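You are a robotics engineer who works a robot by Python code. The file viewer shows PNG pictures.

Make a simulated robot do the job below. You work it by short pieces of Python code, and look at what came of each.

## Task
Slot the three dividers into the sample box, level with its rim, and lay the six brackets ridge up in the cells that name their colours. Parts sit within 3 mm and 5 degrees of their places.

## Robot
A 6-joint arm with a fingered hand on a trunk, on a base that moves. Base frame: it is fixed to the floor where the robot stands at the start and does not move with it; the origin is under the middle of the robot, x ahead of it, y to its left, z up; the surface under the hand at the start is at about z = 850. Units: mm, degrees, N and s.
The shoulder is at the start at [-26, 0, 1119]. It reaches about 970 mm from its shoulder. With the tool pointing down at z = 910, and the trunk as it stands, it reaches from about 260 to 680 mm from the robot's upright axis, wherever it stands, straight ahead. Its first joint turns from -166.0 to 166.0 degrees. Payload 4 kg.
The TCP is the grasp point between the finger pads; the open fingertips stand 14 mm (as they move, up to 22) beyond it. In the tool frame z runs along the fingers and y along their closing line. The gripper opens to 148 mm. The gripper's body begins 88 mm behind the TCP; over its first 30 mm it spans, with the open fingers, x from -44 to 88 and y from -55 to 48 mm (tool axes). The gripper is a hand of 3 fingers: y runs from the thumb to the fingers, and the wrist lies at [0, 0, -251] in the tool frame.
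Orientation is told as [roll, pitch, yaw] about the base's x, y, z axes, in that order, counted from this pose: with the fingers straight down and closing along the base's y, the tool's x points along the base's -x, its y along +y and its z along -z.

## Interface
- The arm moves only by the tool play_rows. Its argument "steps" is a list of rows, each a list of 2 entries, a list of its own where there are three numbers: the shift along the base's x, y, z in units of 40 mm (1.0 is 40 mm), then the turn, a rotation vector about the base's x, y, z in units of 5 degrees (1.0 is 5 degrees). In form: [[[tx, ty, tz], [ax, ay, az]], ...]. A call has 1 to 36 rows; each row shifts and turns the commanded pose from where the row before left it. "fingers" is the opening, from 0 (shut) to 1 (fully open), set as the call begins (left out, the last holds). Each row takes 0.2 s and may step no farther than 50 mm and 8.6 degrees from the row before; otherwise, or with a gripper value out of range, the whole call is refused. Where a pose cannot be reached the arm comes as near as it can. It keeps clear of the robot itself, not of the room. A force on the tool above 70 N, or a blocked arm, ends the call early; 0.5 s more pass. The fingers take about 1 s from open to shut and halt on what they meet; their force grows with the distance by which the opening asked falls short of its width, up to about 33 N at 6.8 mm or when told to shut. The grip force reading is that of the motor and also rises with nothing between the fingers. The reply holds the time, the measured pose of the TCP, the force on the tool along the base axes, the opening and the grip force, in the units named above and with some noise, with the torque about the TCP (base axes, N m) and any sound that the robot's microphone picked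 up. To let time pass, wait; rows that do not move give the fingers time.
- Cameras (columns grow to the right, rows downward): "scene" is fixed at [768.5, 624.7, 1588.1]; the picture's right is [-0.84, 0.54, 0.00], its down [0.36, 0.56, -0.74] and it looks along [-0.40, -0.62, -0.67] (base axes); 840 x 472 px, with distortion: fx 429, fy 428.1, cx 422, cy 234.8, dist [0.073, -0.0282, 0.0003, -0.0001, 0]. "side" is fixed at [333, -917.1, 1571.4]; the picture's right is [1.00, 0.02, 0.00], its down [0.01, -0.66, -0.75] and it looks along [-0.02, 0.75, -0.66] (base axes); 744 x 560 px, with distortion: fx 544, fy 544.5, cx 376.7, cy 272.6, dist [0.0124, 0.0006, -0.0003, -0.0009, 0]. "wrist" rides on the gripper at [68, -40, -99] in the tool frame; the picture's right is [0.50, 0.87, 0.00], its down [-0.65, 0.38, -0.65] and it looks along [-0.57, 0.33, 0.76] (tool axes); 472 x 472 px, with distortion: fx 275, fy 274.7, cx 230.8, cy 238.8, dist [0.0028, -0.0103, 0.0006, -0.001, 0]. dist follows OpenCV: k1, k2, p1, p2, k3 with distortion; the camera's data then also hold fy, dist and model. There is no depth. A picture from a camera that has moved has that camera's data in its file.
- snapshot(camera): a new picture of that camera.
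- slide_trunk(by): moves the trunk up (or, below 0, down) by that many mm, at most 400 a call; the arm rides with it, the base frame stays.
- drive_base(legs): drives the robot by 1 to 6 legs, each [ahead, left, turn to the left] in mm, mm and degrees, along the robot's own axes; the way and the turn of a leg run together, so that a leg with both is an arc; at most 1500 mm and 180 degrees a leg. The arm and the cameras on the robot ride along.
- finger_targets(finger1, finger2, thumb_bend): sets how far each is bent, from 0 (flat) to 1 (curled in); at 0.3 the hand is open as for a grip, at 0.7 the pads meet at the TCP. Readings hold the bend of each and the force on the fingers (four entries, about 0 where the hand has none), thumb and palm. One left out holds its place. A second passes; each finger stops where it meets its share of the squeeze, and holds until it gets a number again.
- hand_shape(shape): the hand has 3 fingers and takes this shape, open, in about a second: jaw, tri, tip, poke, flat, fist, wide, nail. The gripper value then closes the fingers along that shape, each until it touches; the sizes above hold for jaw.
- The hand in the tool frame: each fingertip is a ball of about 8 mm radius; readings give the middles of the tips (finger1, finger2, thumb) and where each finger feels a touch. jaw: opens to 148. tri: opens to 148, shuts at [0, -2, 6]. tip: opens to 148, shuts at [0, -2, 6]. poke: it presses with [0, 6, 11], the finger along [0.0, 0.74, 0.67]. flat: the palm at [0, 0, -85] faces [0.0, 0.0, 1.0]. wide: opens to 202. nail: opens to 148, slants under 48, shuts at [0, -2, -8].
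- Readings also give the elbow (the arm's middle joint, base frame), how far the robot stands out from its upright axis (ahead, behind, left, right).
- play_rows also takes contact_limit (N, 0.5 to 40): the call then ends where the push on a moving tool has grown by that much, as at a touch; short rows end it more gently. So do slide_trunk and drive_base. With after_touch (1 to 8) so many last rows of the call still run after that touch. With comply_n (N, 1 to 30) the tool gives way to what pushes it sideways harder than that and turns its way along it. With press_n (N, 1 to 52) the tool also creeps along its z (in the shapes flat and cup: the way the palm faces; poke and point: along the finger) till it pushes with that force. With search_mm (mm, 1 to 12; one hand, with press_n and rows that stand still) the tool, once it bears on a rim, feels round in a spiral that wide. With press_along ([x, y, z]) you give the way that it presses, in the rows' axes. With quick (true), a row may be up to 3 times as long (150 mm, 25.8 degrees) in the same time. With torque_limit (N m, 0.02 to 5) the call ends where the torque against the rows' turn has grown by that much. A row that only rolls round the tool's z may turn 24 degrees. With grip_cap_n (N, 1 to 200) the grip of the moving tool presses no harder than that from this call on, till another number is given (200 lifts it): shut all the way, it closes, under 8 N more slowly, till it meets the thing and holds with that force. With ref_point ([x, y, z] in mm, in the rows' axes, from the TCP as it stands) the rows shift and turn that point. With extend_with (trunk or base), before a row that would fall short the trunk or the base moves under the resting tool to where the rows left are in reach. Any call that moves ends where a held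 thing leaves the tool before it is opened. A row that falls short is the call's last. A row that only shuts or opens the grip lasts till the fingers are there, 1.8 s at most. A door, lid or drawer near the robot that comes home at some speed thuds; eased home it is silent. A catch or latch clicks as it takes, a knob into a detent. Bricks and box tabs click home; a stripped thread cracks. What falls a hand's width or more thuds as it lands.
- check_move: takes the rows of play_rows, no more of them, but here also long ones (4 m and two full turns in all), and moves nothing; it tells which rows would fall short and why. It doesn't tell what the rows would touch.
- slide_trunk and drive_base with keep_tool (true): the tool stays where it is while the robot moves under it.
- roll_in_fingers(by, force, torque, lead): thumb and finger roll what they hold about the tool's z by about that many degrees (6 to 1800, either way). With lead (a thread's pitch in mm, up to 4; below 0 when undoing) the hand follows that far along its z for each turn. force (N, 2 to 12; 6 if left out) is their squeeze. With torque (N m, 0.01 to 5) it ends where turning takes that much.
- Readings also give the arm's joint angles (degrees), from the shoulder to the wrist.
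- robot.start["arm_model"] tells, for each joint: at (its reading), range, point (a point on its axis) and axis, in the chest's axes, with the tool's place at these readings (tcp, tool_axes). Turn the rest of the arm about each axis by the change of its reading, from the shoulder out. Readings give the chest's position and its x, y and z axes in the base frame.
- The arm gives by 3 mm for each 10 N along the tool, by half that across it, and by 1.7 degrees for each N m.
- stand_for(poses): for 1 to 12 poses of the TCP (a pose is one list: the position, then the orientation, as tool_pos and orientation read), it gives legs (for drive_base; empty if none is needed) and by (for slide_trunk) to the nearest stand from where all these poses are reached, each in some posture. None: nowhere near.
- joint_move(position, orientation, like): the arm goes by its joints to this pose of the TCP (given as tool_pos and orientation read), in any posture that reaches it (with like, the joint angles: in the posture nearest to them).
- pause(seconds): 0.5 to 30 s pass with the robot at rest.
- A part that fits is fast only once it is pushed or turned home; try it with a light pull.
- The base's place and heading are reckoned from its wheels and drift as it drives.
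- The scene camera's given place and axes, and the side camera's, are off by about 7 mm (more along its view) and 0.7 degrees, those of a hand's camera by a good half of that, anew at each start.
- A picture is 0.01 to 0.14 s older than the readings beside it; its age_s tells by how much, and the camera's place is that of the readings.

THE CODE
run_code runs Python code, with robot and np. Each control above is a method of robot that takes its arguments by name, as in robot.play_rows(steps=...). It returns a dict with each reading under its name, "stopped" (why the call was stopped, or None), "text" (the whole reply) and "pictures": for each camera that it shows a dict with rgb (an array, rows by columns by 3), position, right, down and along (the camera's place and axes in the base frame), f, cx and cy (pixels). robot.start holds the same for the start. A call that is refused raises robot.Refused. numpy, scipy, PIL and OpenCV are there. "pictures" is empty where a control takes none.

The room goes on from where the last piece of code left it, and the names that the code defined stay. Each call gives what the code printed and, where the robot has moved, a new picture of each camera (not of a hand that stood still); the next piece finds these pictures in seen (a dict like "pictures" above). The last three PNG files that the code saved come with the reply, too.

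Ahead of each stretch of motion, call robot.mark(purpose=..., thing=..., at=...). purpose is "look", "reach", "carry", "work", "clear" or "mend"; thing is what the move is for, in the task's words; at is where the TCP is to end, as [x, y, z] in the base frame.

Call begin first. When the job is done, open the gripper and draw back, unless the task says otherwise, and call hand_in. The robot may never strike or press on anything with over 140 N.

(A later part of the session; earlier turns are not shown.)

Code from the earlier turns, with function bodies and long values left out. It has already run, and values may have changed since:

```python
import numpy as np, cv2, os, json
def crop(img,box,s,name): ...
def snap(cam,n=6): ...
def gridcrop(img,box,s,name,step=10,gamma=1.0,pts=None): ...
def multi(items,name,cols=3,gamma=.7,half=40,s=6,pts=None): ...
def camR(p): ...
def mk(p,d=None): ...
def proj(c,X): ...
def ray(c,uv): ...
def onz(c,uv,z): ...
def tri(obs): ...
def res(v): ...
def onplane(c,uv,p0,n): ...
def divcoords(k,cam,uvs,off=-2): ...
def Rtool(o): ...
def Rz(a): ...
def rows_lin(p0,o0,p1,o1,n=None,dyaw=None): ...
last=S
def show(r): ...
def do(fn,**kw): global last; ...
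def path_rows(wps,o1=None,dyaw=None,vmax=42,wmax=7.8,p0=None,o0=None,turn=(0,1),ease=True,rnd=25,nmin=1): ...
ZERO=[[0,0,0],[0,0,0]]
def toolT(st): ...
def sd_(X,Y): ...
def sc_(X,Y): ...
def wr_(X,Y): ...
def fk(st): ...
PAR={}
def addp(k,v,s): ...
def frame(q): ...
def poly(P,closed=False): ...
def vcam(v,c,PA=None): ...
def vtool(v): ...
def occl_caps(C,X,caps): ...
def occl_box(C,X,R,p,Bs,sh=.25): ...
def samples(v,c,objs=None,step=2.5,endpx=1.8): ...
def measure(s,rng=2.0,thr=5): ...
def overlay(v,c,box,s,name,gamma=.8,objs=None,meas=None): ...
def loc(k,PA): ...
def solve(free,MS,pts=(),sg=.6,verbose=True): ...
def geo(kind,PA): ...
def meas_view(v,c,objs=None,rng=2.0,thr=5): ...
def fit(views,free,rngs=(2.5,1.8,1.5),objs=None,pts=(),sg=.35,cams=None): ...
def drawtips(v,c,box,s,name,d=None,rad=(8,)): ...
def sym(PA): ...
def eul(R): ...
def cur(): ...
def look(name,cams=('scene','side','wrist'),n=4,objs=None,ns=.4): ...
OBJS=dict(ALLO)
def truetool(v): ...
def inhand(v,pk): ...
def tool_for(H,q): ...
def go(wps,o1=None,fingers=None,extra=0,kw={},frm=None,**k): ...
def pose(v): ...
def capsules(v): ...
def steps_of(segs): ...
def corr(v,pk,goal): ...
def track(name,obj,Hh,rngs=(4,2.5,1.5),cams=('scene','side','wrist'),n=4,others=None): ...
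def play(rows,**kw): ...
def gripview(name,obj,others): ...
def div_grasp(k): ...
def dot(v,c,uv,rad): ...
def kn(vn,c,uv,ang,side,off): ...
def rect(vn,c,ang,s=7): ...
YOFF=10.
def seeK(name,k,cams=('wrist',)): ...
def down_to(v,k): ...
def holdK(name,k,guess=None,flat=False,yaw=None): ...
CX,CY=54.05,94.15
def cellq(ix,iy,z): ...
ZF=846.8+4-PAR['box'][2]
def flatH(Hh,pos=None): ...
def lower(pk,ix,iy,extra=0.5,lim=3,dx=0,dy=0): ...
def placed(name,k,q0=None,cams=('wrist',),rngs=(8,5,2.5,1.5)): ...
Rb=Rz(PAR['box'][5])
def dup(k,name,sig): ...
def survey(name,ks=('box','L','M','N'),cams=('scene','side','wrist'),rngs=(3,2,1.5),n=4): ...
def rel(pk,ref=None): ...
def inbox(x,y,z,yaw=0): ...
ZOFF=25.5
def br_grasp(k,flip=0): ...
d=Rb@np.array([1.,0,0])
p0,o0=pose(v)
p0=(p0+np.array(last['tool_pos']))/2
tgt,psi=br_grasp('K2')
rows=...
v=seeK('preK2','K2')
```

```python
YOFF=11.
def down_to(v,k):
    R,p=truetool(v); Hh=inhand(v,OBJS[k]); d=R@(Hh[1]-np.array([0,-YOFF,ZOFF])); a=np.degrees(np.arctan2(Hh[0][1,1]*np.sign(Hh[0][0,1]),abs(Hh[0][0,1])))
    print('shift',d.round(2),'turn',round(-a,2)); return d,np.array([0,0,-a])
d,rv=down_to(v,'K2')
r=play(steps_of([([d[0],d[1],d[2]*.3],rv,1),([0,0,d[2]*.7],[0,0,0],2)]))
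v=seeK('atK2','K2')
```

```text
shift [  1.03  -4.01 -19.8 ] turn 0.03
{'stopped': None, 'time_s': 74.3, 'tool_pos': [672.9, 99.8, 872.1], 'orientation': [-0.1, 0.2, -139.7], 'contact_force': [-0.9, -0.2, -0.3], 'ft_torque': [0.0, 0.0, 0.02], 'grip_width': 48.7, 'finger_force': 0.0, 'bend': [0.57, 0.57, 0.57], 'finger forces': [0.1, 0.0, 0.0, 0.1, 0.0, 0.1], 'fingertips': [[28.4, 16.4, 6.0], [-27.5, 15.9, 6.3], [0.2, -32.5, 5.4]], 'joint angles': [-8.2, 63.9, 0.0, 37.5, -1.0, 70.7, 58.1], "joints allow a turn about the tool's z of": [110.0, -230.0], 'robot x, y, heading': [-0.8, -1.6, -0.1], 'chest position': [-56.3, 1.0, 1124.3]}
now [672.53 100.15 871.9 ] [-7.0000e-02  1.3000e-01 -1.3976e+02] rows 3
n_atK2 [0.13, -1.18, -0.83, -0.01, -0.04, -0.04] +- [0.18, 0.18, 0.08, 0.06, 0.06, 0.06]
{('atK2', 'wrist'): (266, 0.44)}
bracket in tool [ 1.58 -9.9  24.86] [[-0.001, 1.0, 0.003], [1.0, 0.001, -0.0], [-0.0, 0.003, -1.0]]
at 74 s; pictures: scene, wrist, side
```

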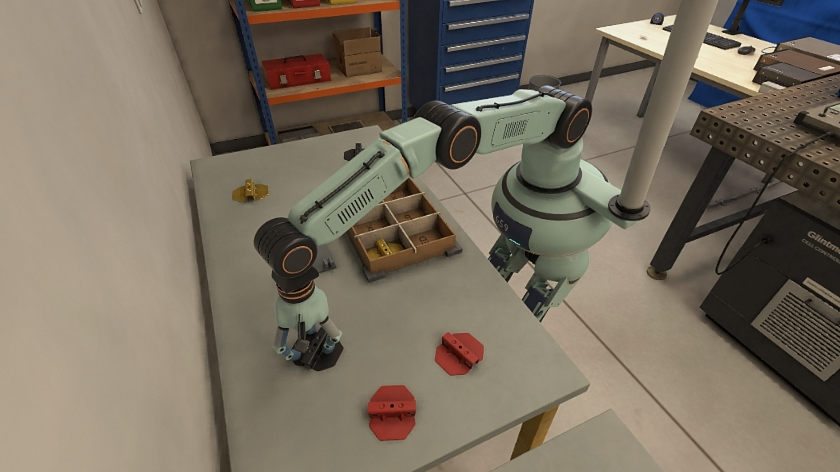

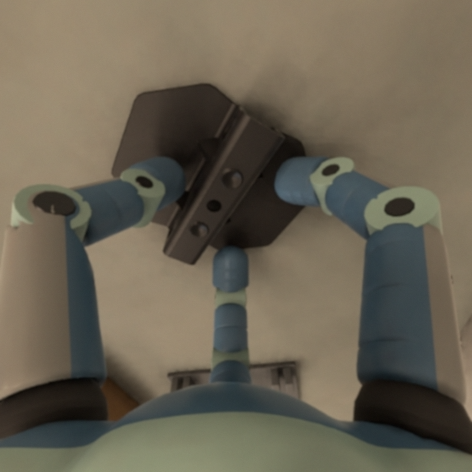

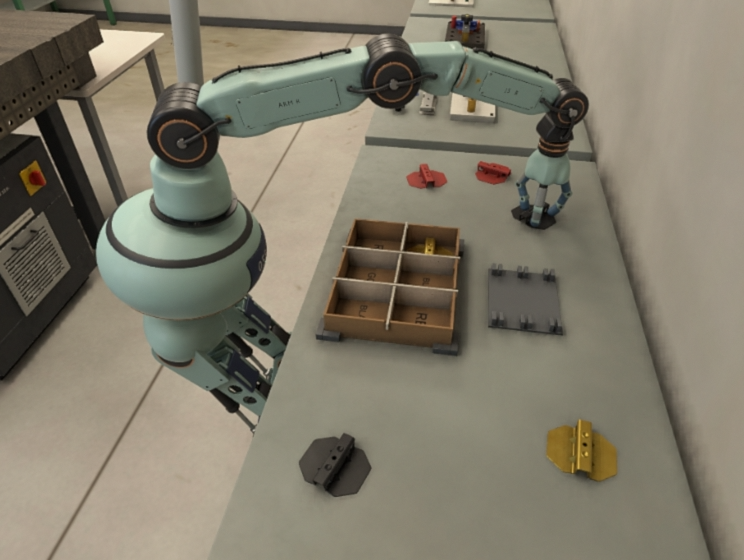

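```python
r=play([ZERO]*2,fingers=0.,grip_cap_n=12)
v,pk,HK=holdK('k2h','K2',[1.5,-8,25])
overlay(v,'wrist',(70,40,380,320),4.5,'a.png');
```

```text
{'stopped': None, 'time_s': 76.4, 'tool_pos': [672.9, 99.5, 872.4], 'orientation': [-0.1, 0.1, -139.7], 'contact_force': [-0.8, -0.1, 0.8], 'mean force': [-0.06, -0.13, 0.01], 'ft_torque': [-0.08, 0.03, 0.01], 'grip_width': 24.9, 'finger_force': 9.0, 'bend': [0.69, 0.68, 0.61], 'finger forces': [2.5, 7.1, 0.0, 0.0, 7.9, 0.1], 'fingertips': [[9.5, 7.3, 3.2], [-10.2, 8.7, 5.2], [-0.4, -24.9, 5.6]], 'touch': [[8.6, -0.1, 3.2], [-10.9, 2.8, 11.4], [-0.1, -19.4, 5.7]], 'joint angles': [-8.2, 63.9, 0.0, 37.4, -1.1, 70.8, 58.2], "joints allow a turn about the tool's z of": [110.0, -230.0], 'robot x, y, heading': [-0.8, -1.6, -0.1], 'chest position': [-56.3, 1.0, 1124.2]}
now [672.47  99.89 872.13] [-0.0000e+00  5.0000e-02 -1.3978e+02] rows 2
K2_k2h [670.67, 110.37, 847.63, -0.03, 0.68, -48.12] +- [0.04, 0.05, 0.1, 0.2, 0.14, 0.08]
{('k2h', 'wrist'): (237, 0.18)}
in hand [ 5.38 -9.16 24.51] [[0.029, 1.0, 0.002], [1.0, -0.029, 0.012], [0.012, 0.002, -1.0]]
at 76 s; pictures: scene, wrist, side, a.png
```

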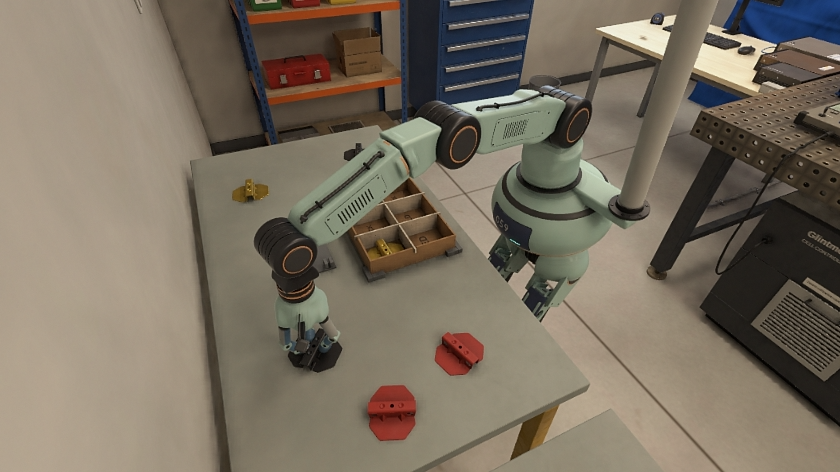

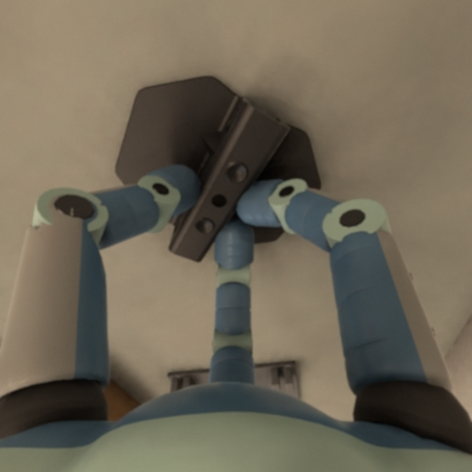

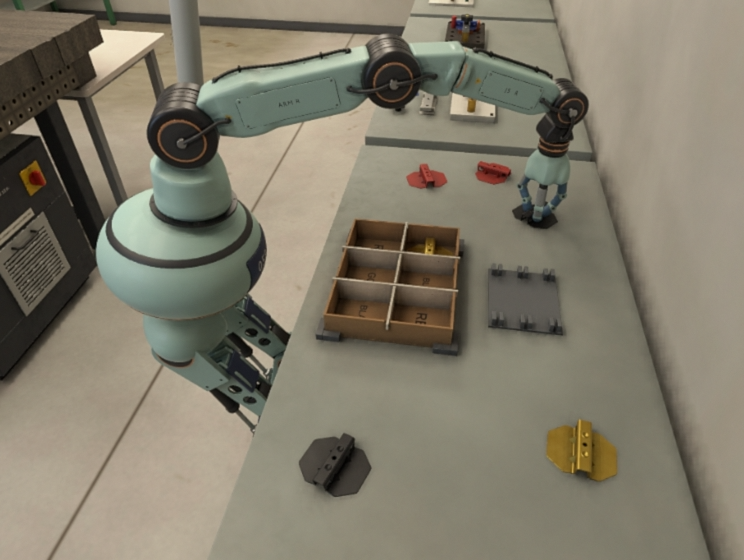

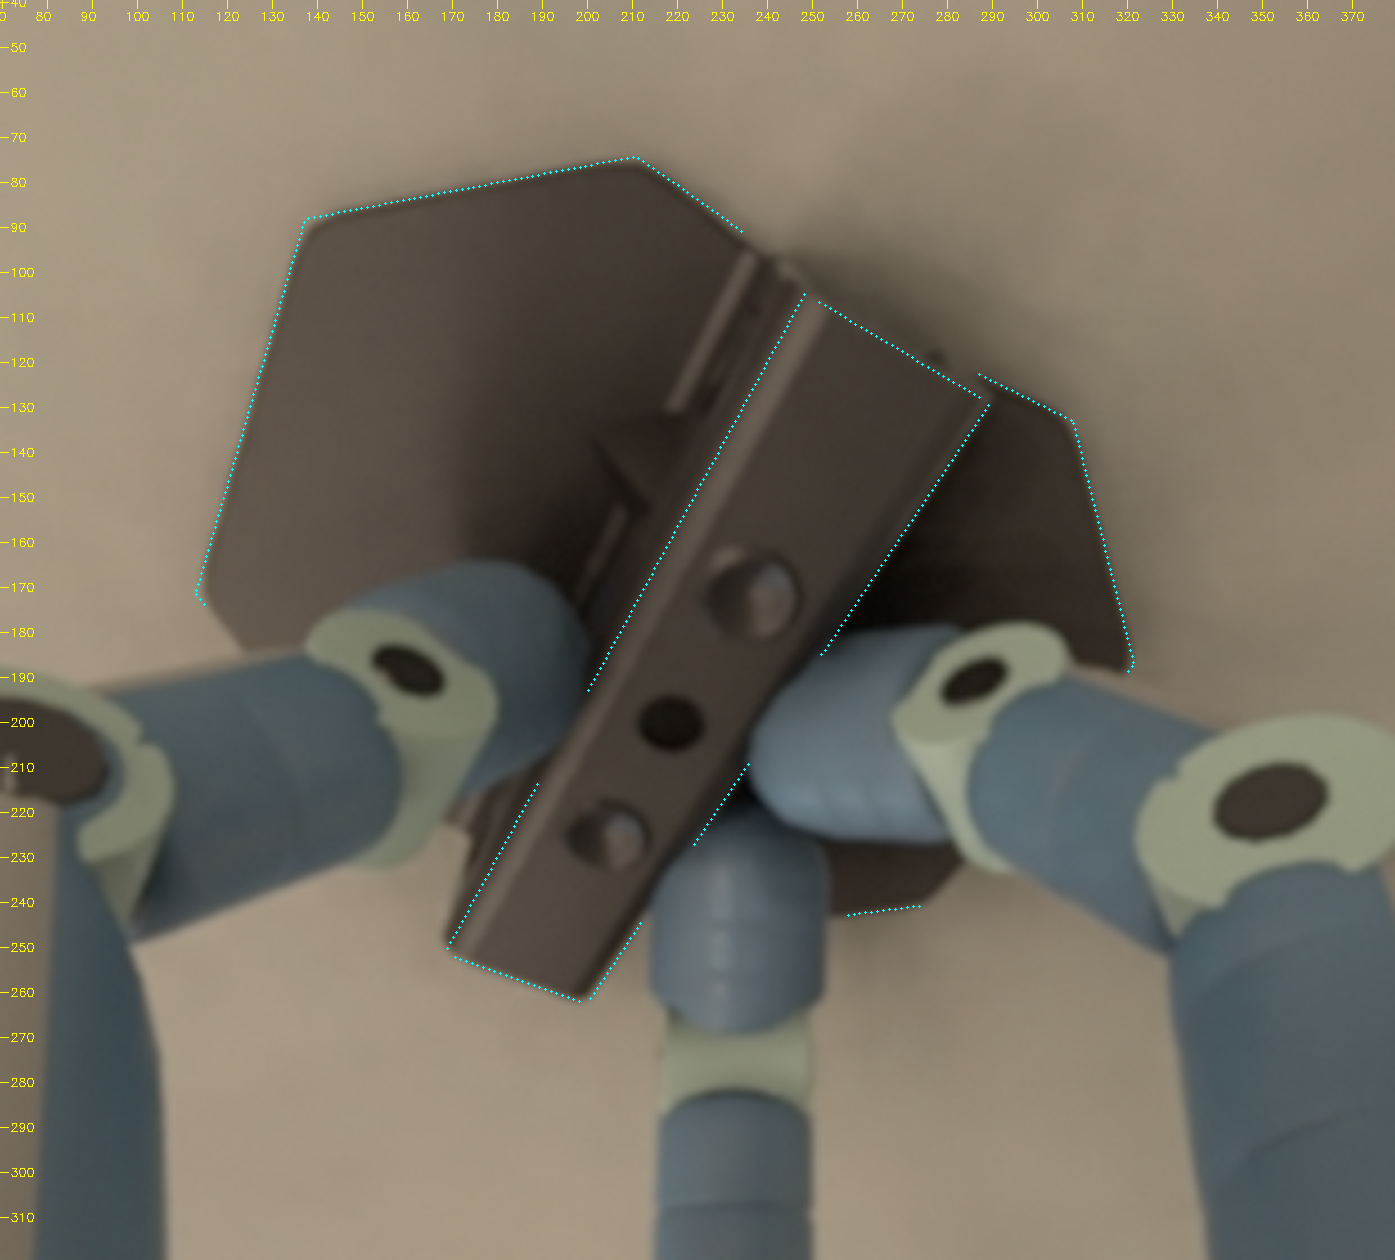

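```python
YOFF=12.3; ZOFF=25.3
d,rv=down_to(v,'K2')
p0,o0=pose(v)
robot.mark(purpose='mend',thing='black bracket',at=(p0+d).tolist())
r=play([ZERO]+steps_of([(d,rv,2)]),fingers=.35)
v,pk,HK=holdK('k2i','K2',[0,-12,25.3],flat=True)
```

```text
shift [6.13 1.08 0.79] turn 1.66
{'stopped': None, 'time_s': 78.3, 'tool_pos': [679.5, 99.6, 873.7], 'orientation': [-0.1, 0.2, -138.1], 'contact_force': [0.3, 0.4, -0.4], 'ft_torque': [0.02, 0.01, 0.02], 'grip_width': 51.7, 'finger_force': 0.1, 'bend': [0.56, 0.56, 0.56], 'finger forces': [0.0, 0.0, 0.0, 0.0, 0.0, 0.0], 'fingertips': [[28.5, 17.4, 6.3], [-29.3, 16.8, 5.8], [-0.2, -34.2, 5.8]], 'joint angles': [-8.1, 66.1, 0.0, 32.7, -0.9, 73.3, 56.4], "joints allow a turn about the tool's z of": [110.0, -220.0], 'robot x, y, heading': [-0.8, -1.6, -0.1], 'chest position': [-56.3, 1.0, 1124.2]}
now [679.34 102.16 873.38] [  -0.14    0.36 -138.06] rows 3
K2_k2i [671.42, 112.15, 847.33, 0.16, 0.29, -47.49] +- [0.04, 0.04, 0.1, 0.12, 0.12, 0.1]
{('k2i', 'wrist'): (271, 0.41)}
in hand [  0.62 -12.66  26.09] [[0.01, 1.0, 0.004], [1.0, -0.01, 0.003], [0.003, 0.004, -1.0]]
at 78 s; pictures: scene, wrist, side
```

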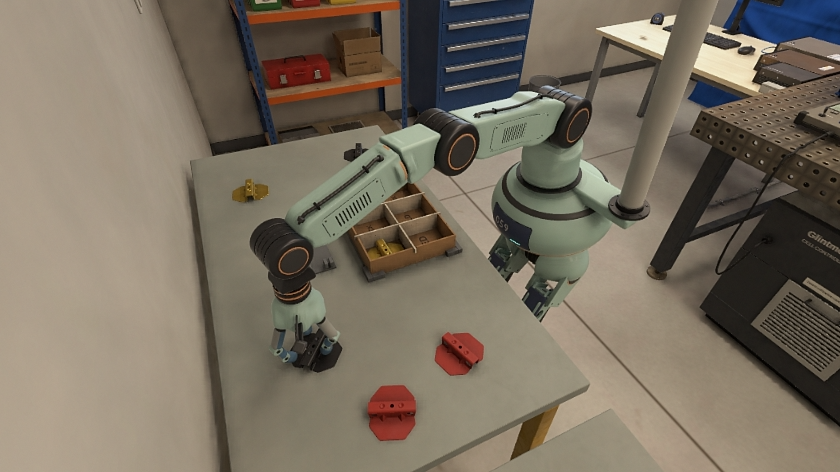

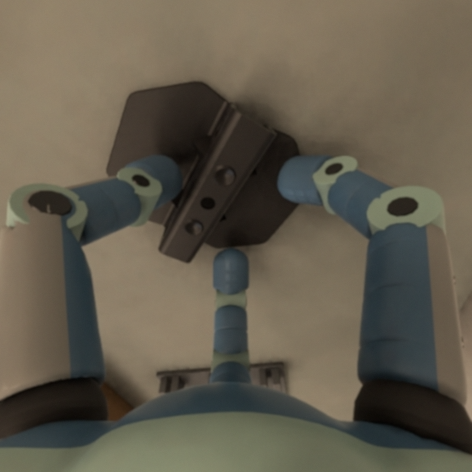

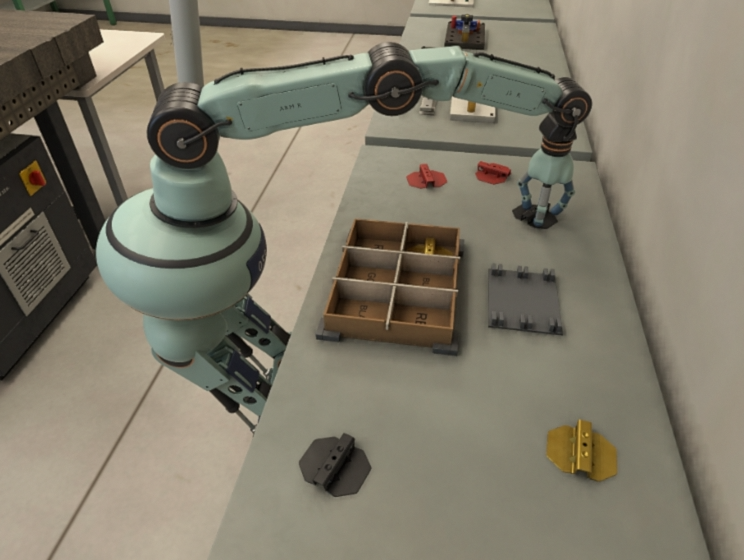

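```python
robot.mark(purpose='reach',thing='black bracket',at=[679.4,101.,873.5])
r=play([ZERO]*2,fingers=0.,grip_cap_n=12)
v,pk,HK=holdK('k2j','K2',[.5,-12,26])
overlay(v,'wrist',(70,40,380,320),4.5,'a.png');
```

```text
{'stopped': None, 'time_s': 80.8, 'tool_pos': [679.4, 99.9, 873.5], 'orientation': [-0.2, 0.2, -138.1], 'contact_force': [0.0, 0.1, 0.0], 'mean force': [0.02, -0.06, -0.01], 'ft_torque': [0.0, 0.0, -0.01], 'grip_width': 22.5, 'finger_force': 12.3, 'bend': [0.71, 0.71, 0.59], 'finger forces': [12.1, 0.0, 0.0, 0.0, 10.0, 0.0], 'fingertips': [[5.0, 3.9, 3.6], [-6.5, 3.8, 3.9], [0.6, -27.1, 6.3]], 'touch': [[1.6, 1.4, 4.0], None, [-0.4, -22.2, 4.3]], 'joint angles': [-8.1, 66.1, 0.0, 32.6, -0.9, 73.4, 56.4], "joints allow a turn about the tool's z of": [110.0, -220.0], 'robot x, y, heading': [-0.8, -1.6, -0.1], 'chest position': [-56.2, 1.0, 1124.2]}
now [679.27 102.47 873.19] [  -0.17    0.33 -138.06] rows 2
K2_k2j [672.88, 112.1, 848.02, 0.07, 0.15, -47.54] +- [0.04, 0.05, 0.11, 0.2, 0.15, 0.08]
{('k2j', 'wrist'): (217, 0.2)}
in hand [  1.54 -11.36  25.21] [[0.009, 1.0, 0.005], [1.0, -0.009, -0.0], [-0.0, 0.005, -1.0]]
at 81 s; pictures: scene, wrist, side, a.png
```

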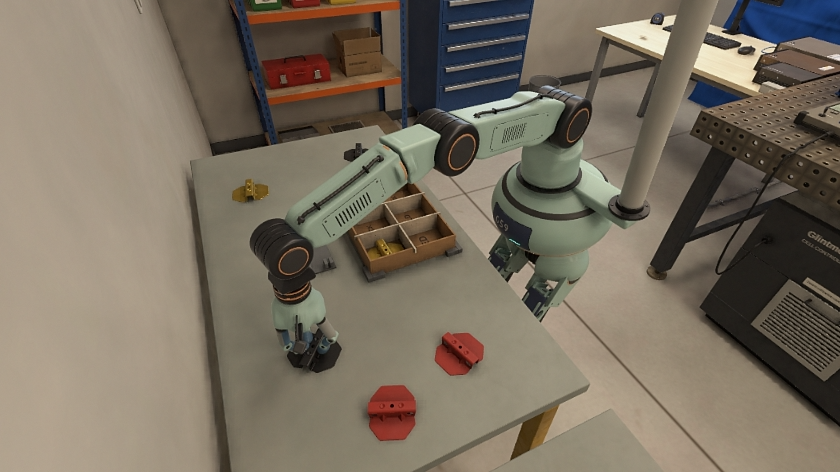

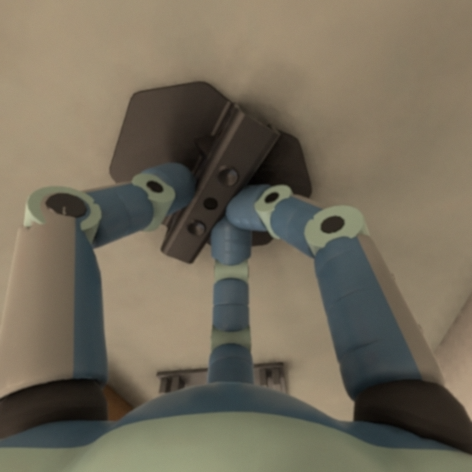

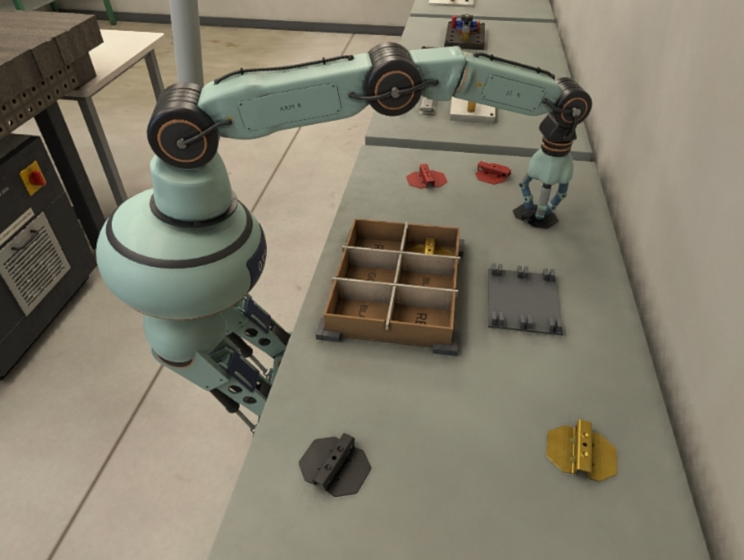

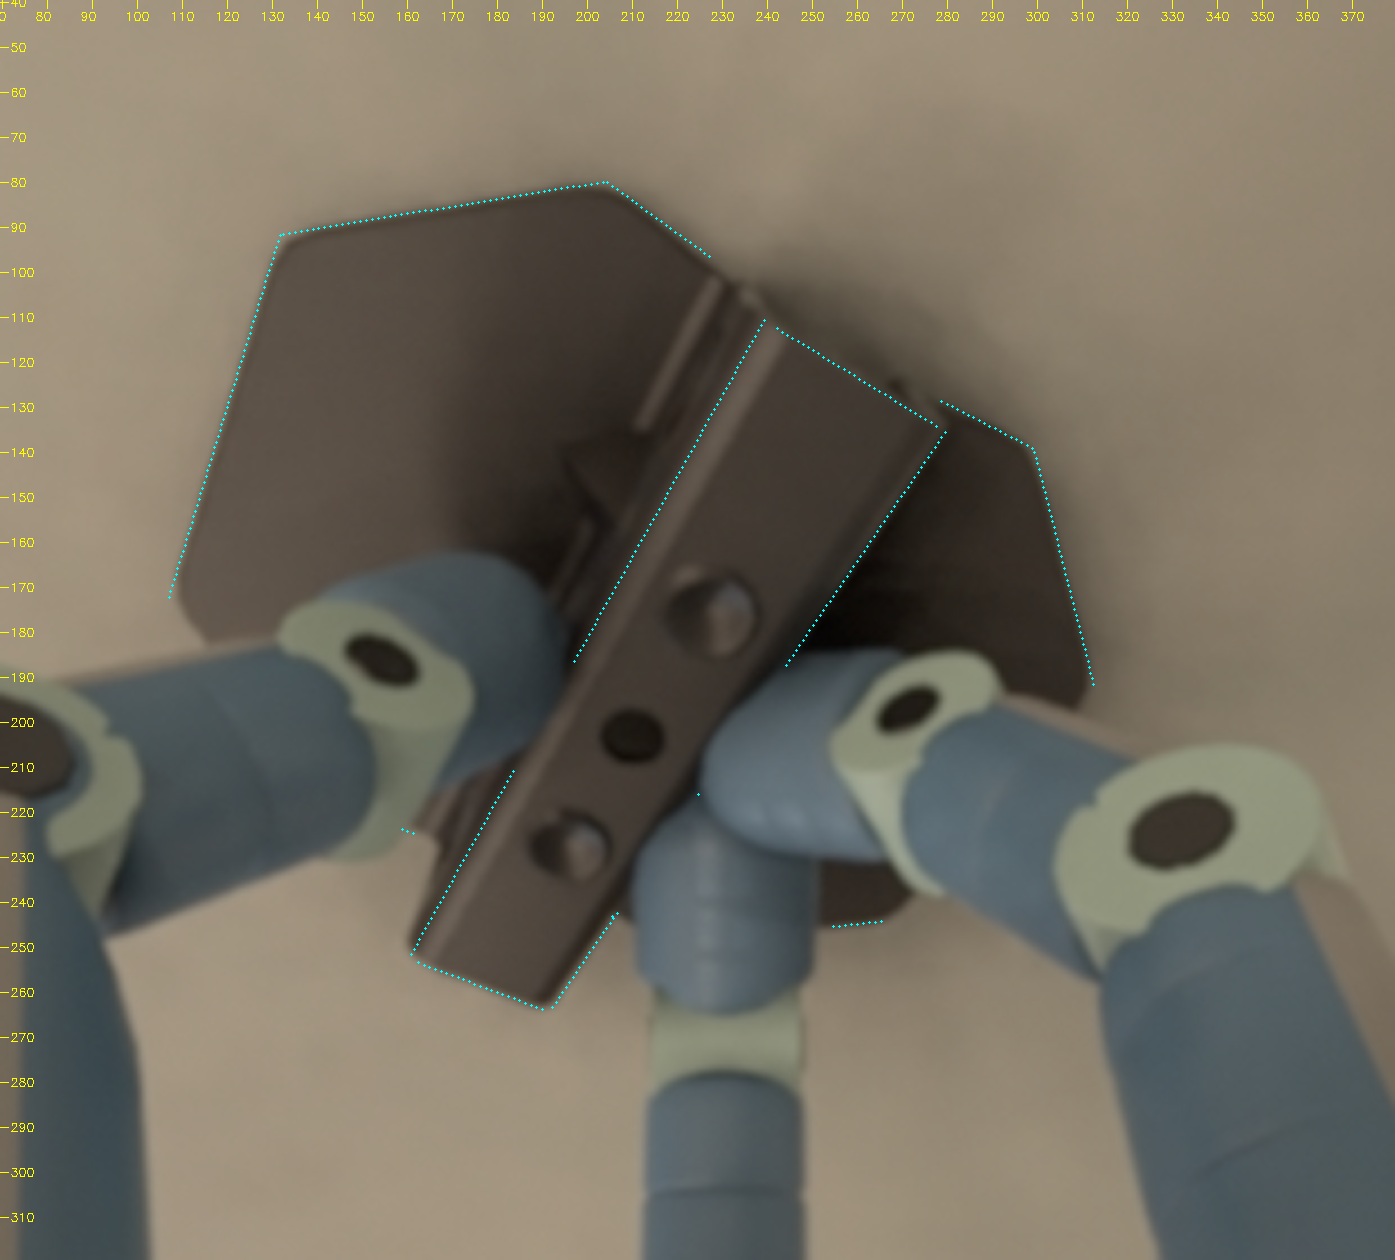

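```python
ZF=-47.2
def cellq(ix,iy,z): return inbox(ix*CX,iy*CY,z)
def carry(v,HK,ix,iy,thing,name,k,bias=(0,0,0),lift=84):
    p0,o0=pose(v); p0=(p0+np.array(last['tool_pos']))/2
    pt,ot=tool_for(flatH(HK),cellq(ix,iy,9)); print(pt.round(1),ot.round(1)); assert abs(ot[2]+98)<12
    robot.mark(purpose='carry',thing=thing,at=(pt+[0,0,ZF-9]).tolist()); pt=pt+bias
    rows=path_rows([p0+[0,0,lift]+(pt-p0)*[.06,.06,0],pt+[0,0,24],pt],ot,p0=p0,o0=o0,turn=(.1,.9),vmax=38,rnd=26)
    c=robot.check_move(steps=rows)['text']; assert c.startswith('every'),c
    r=play(rows+[ZERO])
    out=track(name,k,HK,rngs=(8,5,2.5,1.5)); overlay(out[0],'wrist',(0,0,472,420),3,'a.png'); return out
v,pk,HK2=carry(v,HK,1,0,'black bracket','k2a','K2',bias=(1.5,0,0))
```

```text
[ 421.8 -143.4  932.5] [  0.    0.  -98.5]
{'stopped': None, 'time_s': 84.3, 'tool_pos': [424.5, -143.4, 931.4], 'orientation': [0.1, -0.3, -98.3], 'contact_force': [-0.9, -0.9, -1.5], 'ft_torque': [-0.01, -0.02, 0.01], 'grip_width': 21.9, 'finger_force': 12.4, 'bend': [0.71, 0.71, 0.59], 'finger forces': [0.1, 0.0, 0.1, 0.0, 10.2, 0.0], 'fingertips': [[5.0, 3.9, 3.6], [-5.8, 4.5, 3.4], [0.6, -27.1, 6.3]], 'touch': [None, None, [0.3, -22.0, 5.2]], 'joint angles': [18.1, 22.8, 0.0, 109.8, 3.4, 39.9, -12.1], "joints allow a turn about the tool's z of": [180.0, -160.0], 'robot x, y, heading': [-0.8, -1.6, -0.1], 'chest position': [-56.3, 1.0, 1124.2]}
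now [ 423.3  -144.28  931.88] [ 5.00e-02 -2.10e-01 -9.85e+01] rows 15
n_k2a [0.42, -0.2, -0.35, 0.04, -0.0, 0.1] +- [0.13, 0.08, 0.06, 0.03, 0.04, 0.02]
{('k2a', 'wrist'): (1006, 0.24)}
n_k2a [0.41, -0.18, -0.34, 0.03, -0.01, 0.11] +- [0.13, 0.08, 0.05, 0.03, 0.04, 0.02]
K2_k2a [412.9, -140.68, 906.68, -0.99, -0.98, -7.53] +- [0.07, 0.08, 0.14, 0.18, 0.16, 0.11]
{('k2a', 'scene'): (580, 0.15), ('k2a', 'side'): (807, 0.23), ('k2a', 'wrist'): (1203, 0.23)}
rel (array([56.25, -0.15,  8.38]), array([-0.99, -0.98,  0.42]))
in hand [  1.68 -11.03  25.37] [-0.96 -0.45 -0.36]
at 84 s; pictures: scene, wrist, side, a.png
```

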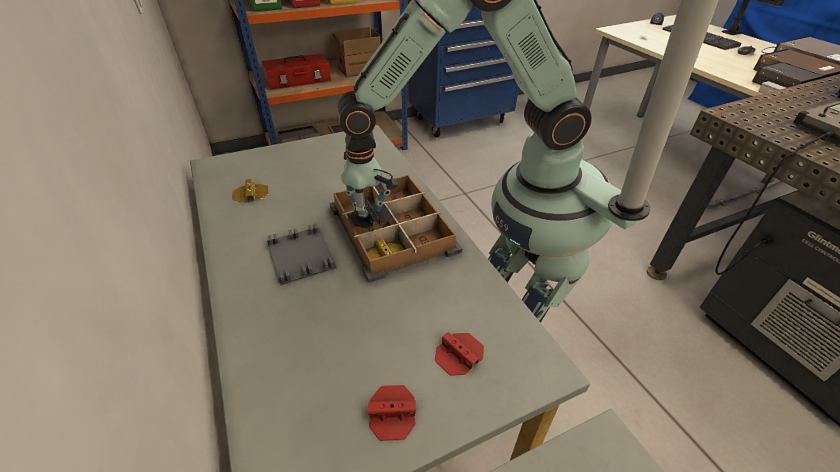

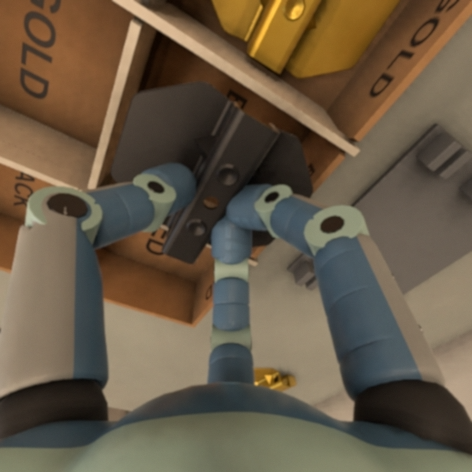

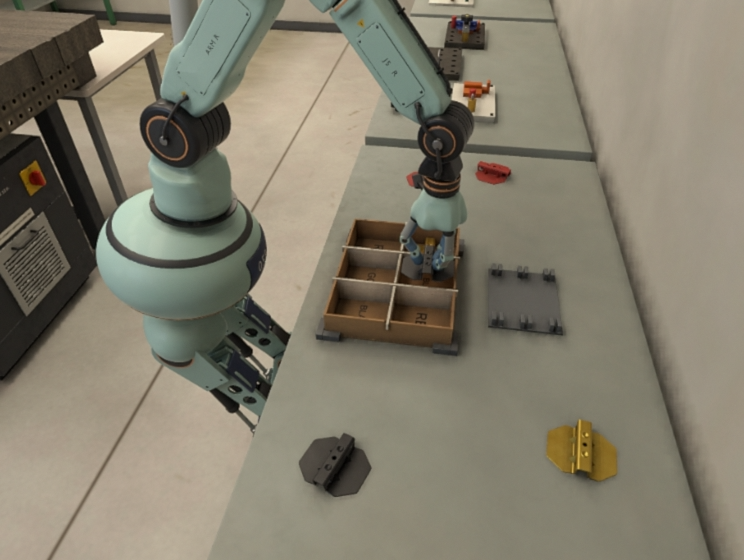

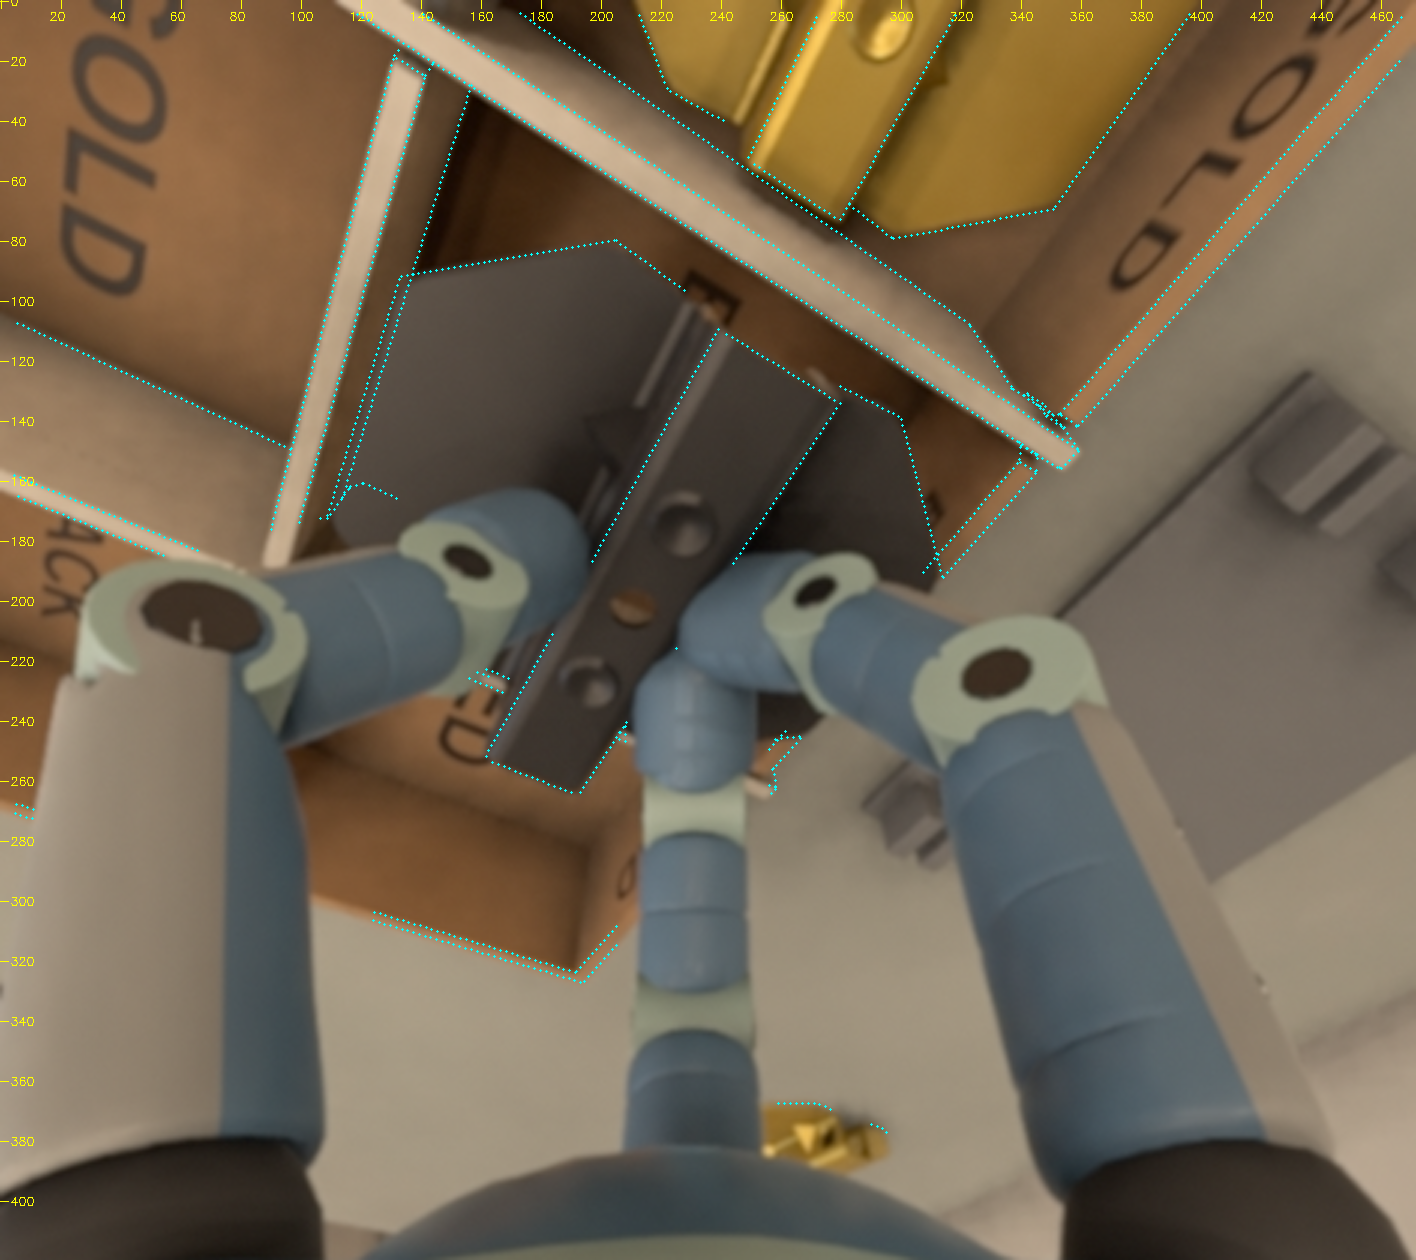

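```python
def lower(pk,ix,iy,extra=1.0,lim=3,dx=0,dy=0):
    t,e=rel(pk); d=Rz(PAR[OBJS['box']][5])@np.array([ix*CX+dx-t[0],iy*CY+dy-t[1],ZF-extra-t[2]]); a=-((e[2]+90)%180-90); print('lower',d.round(2),round(a,2))
    n=int(np.ceil((-d[2]-3)/5))
    return play(steps_of([([d[0],d[1],-3],[0,0,a],1),([0,0,d[2]+3],[0,0,0],n)]),contact_limit=lim)
r=lower(pk,1,0,dy=-.3)
v,pk,HK3=track('k2b','K2',flatH(HK2),rngs=(6,4,2.5,1.5),cams=('wrist',),others=['box','L','M','N'])
overlay(v,'wrist',(0,0,472,420),3,'a.png');
```

```text
lower [ -2.2    0.16 -56.58] -0.42
{'stopped': "stopped in row 12: the force on the tool changed by as much as was asked; the commanded pose now lies on the row's line, as far along as the tool got", 'time_s': 87.5, 'tool_pos': [420.1, -143.7, 877.8], 'orientation': [-0.2, -0.3, -98.9], 'contact_force': [0.1, 0.5, 0.7], 'ft_torque': [0.04, 0.04, 0.0], 'grip_width': 21.9, 'finger_force': 12.2, 'bend': [0.71, 0.71, 0.59], 'finger forces': [0.0, 0.0, 0.0, 0.1, 10.4, 0.0], 'fingertips': [[5.0, 3.9, 3.6], [-5.8, 4.5, 3.4], [0.3, -26.6, 4.2]], 'touch': [None, None, [-0.1, -22.5, 4.7]], 'joint angles': [17.9, 28.7, 0.0, 111.3, 4.0, 32.6, -12.2], "joints allow a turn about the tool's z of": [180.0, -160.0], 'robot x, y, heading': [-0.8, -1.6, -0.1], 'chest position': [-56.3, 1.0, 1124.2], 'stopped in row 12': "the force on the tool changed by as much as was asked; the commanded pose now lies on the row's line, as far along as the tool got"}
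now [ 419.67 -143.75  877.26] [ -0.1   -0.27 -99.11] rows 12
n_k2b [0.44, -0.23, 0.51, -0.03, -0.02, 0.15] +- [0.09, 0.08, 0.03, 0.04, 0.04, 0.03]
{('k2b', 'wrist'): (898, 0.15)}
n_k2b [0.39, -0.31, 0.52, 0.02, -0.04, 0.16] +- [0.09, 0.08, 0.03, 0.04, 0.04, 0.02]
K2_k2b [409.14, -140.15, 851.83, 0.23, 0.75, -7.86] +- [0.14, 0.14, 0.34, 0.63, 0.25, 0.18]
{('k2b', 'wrist'): (1195, 0.22)}
rel (array([ 52.45,  -0.15, -46.47]), array([0.23, 0.75, 0.09]))
in hand [  1.94 -11.36  24.87] [ 0.6   0.54 -0.23]
at 88 s; pictures: scene, wrist, side, a.png
```

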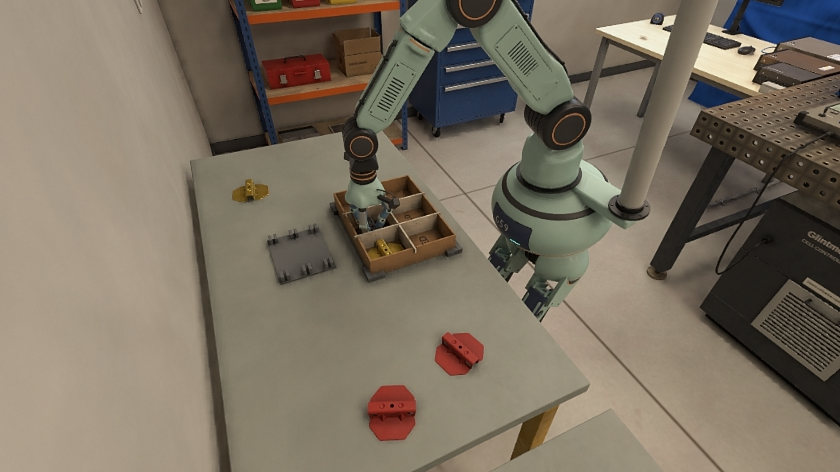

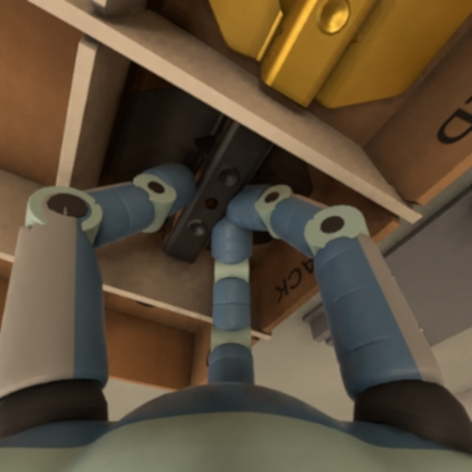

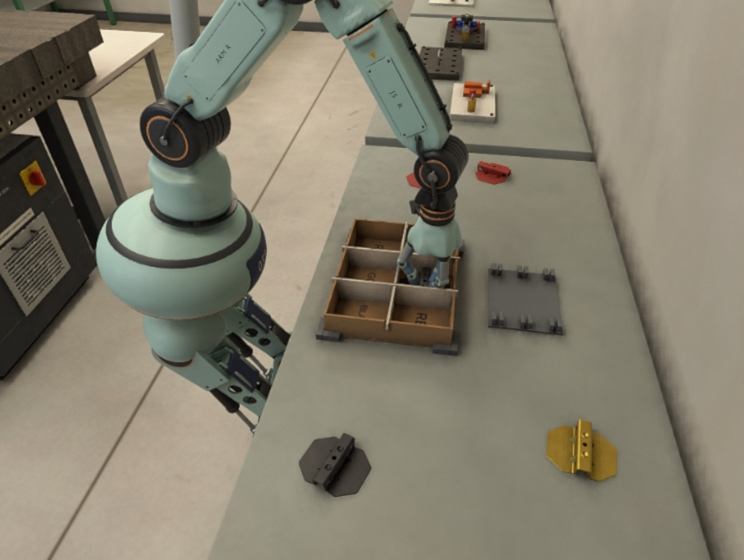

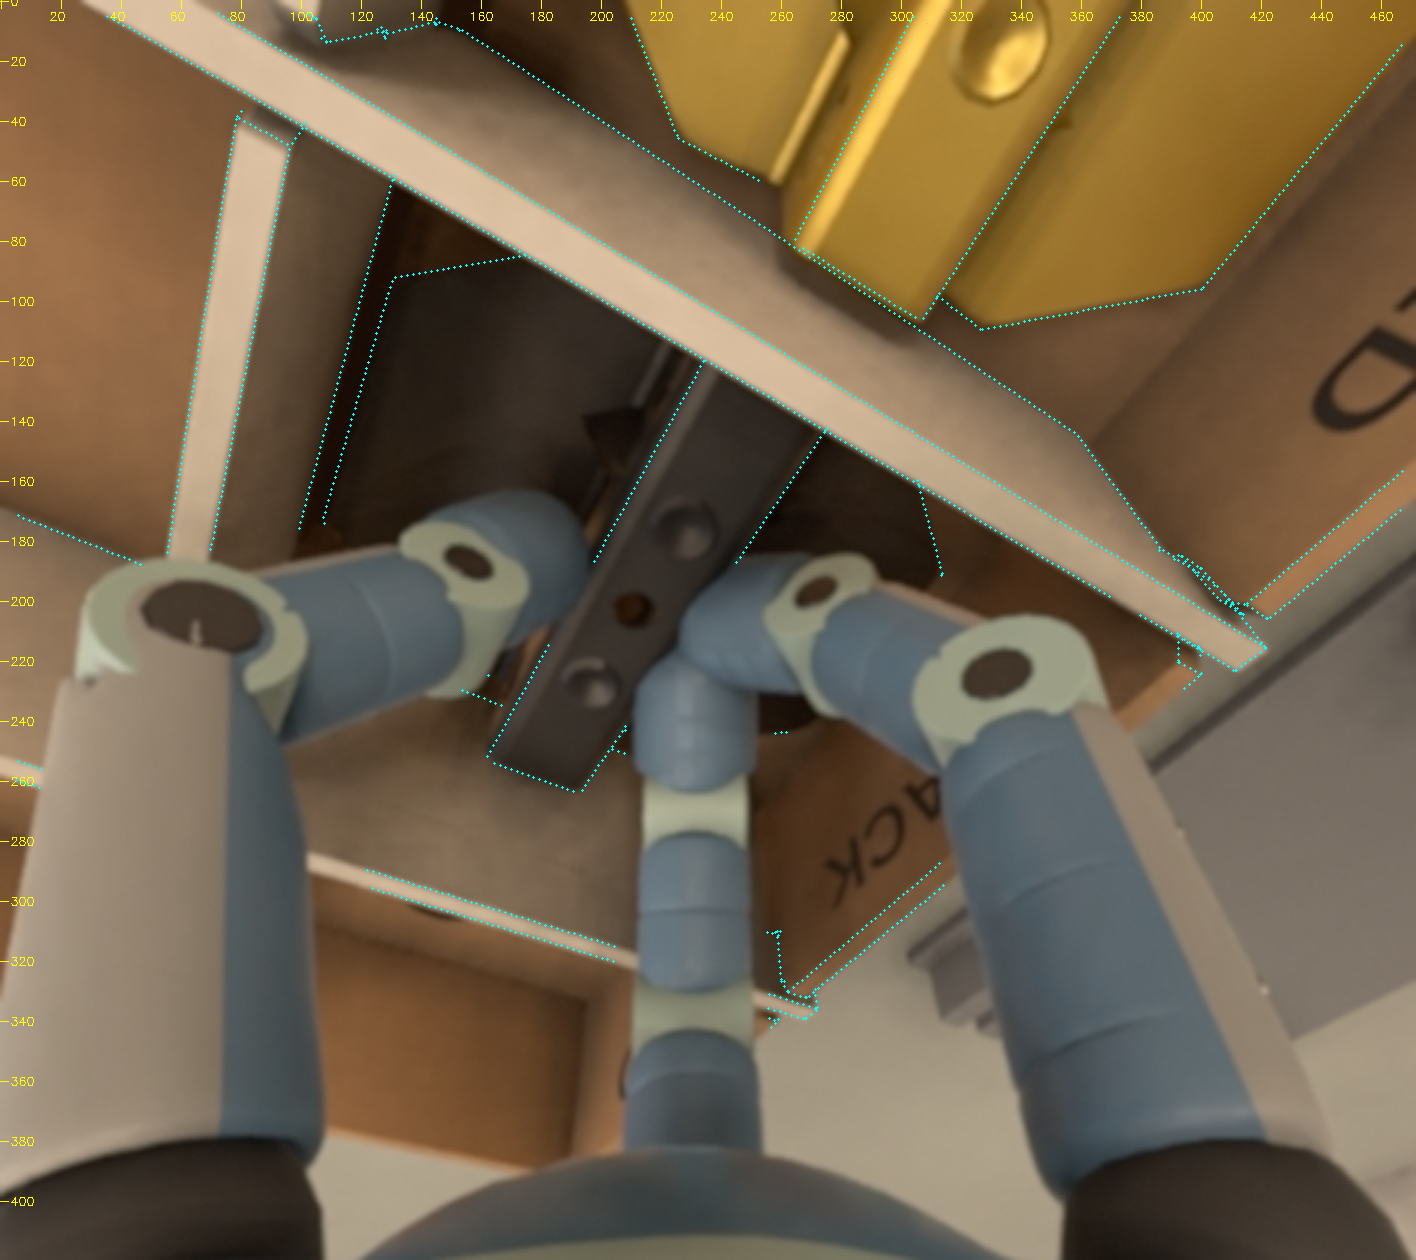

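```python
d=Rb@np.array([2.0,0,.2])
r=play(steps_of([(d,[0,0,0],1)]))
p0=np.array(last['tool_pos'])
robot.mark(purpose='clear',thing='black bracket',at=(p0+[0,0,48]).tolist())
r=do(robot.finger_targets,finger1=.672,finger2=.672,thumb_bend=.575)
v,pk=placed('k2c','K2',inbox(54,0,ZF,0),rngs=(6,4,2.5,1.5))
overlay(v,'wrist',(0,0,472,420),3,'a.png',gamma=.55);
```

```text
{'stopped': None, 'time_s': 88.0, 'tool_pos': [422.3, -144.9, 878.2], 'orientation': [-0.2, -0.2, -99.0], 'contact_force': [-0.9, 0.6, 0.5], 'ft_torque': [0.01, 0.06, -0.04], 'grip_width': 21.9, 'finger_force': 12.1, 'bend': [0.71, 0.71, 0.59], 'finger forces': [0.1, 0.1, 0.0, 0.1, 10.8, 0.1], 'fingertips': [[5.0, 3.9, 3.6], [-5.8, 4.5, 3.4], [0.5, -27.2, 5.9]], 'touch': [None, None, [-0.7, -22.2, 4.7]], 'joint angles': [18.0, 28.9, 0.0, 110.9, 4.0, 32.9, -12.2], "joints allow a turn about the tool's z of": [180.0, -160.0], 'robot x, y, heading': [-0.8, -1.6, -0.1], 'chest position': [-56.3, 1.0, 1124.2]}
now [ 420.96 -144.43  876.48] [  0.    -0.23 -98.95] rows 1
{'stopped': None, 'time_s': 88.9, 'tool_pos': [422.6, -145.1, 878.1], 'orientation': [-0.1, -0.3, -98.9], 'contact_force': [0.1, -0.3, 0.3], 'mean force': [0.0, 0.31, 0.12], 'ft_torque': [0.04, -0.01, 0.01], 'grip_width': 26.0, 'finger_force': 0.1, 'bend': [0.67, 0.67, 0.56], 'finger forces': [0.0, 0.0, 0.0, 0.0, 0.0, 0.0], 'fingertips': [[12.2, 7.2, 6.2], [-11.3, 5.7, 6.0], [-0.4, -32.9, 6.5]], 'joint angles': [18.0, 28.9, 0.0, 110.9, 4.0, 32.7, -12.2], 'robot x, y, heading': [-0.8, -1.6, -0.1], 'chest position': [-56.3, 1.0, 1124.2]}
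n_k2c [0.63, 0.42, 0.17, -0.05, 0.07, 0.06] +- [0.11, 0.08, 0.03, 0.04, 0.04, 0.03]
{('k2c', 'wrist'): (863, 0.18)}
K2_k2c [409.88, -140.58, 851.77, -0.22, 0.71, -8.12] +- [0.12, 0.15, 0.32, 0.58, 0.26, 0.19]
{('k2c', 'wrist'): (148, 0.19)}
in box (array([ 53.24,  -0.47, -46.53]), array([-0.21,  0.71, -0.17])) in hand [  2.36 -12.43  24.78]
at 89 s; pictures: scene, wrist, side, a.png
```

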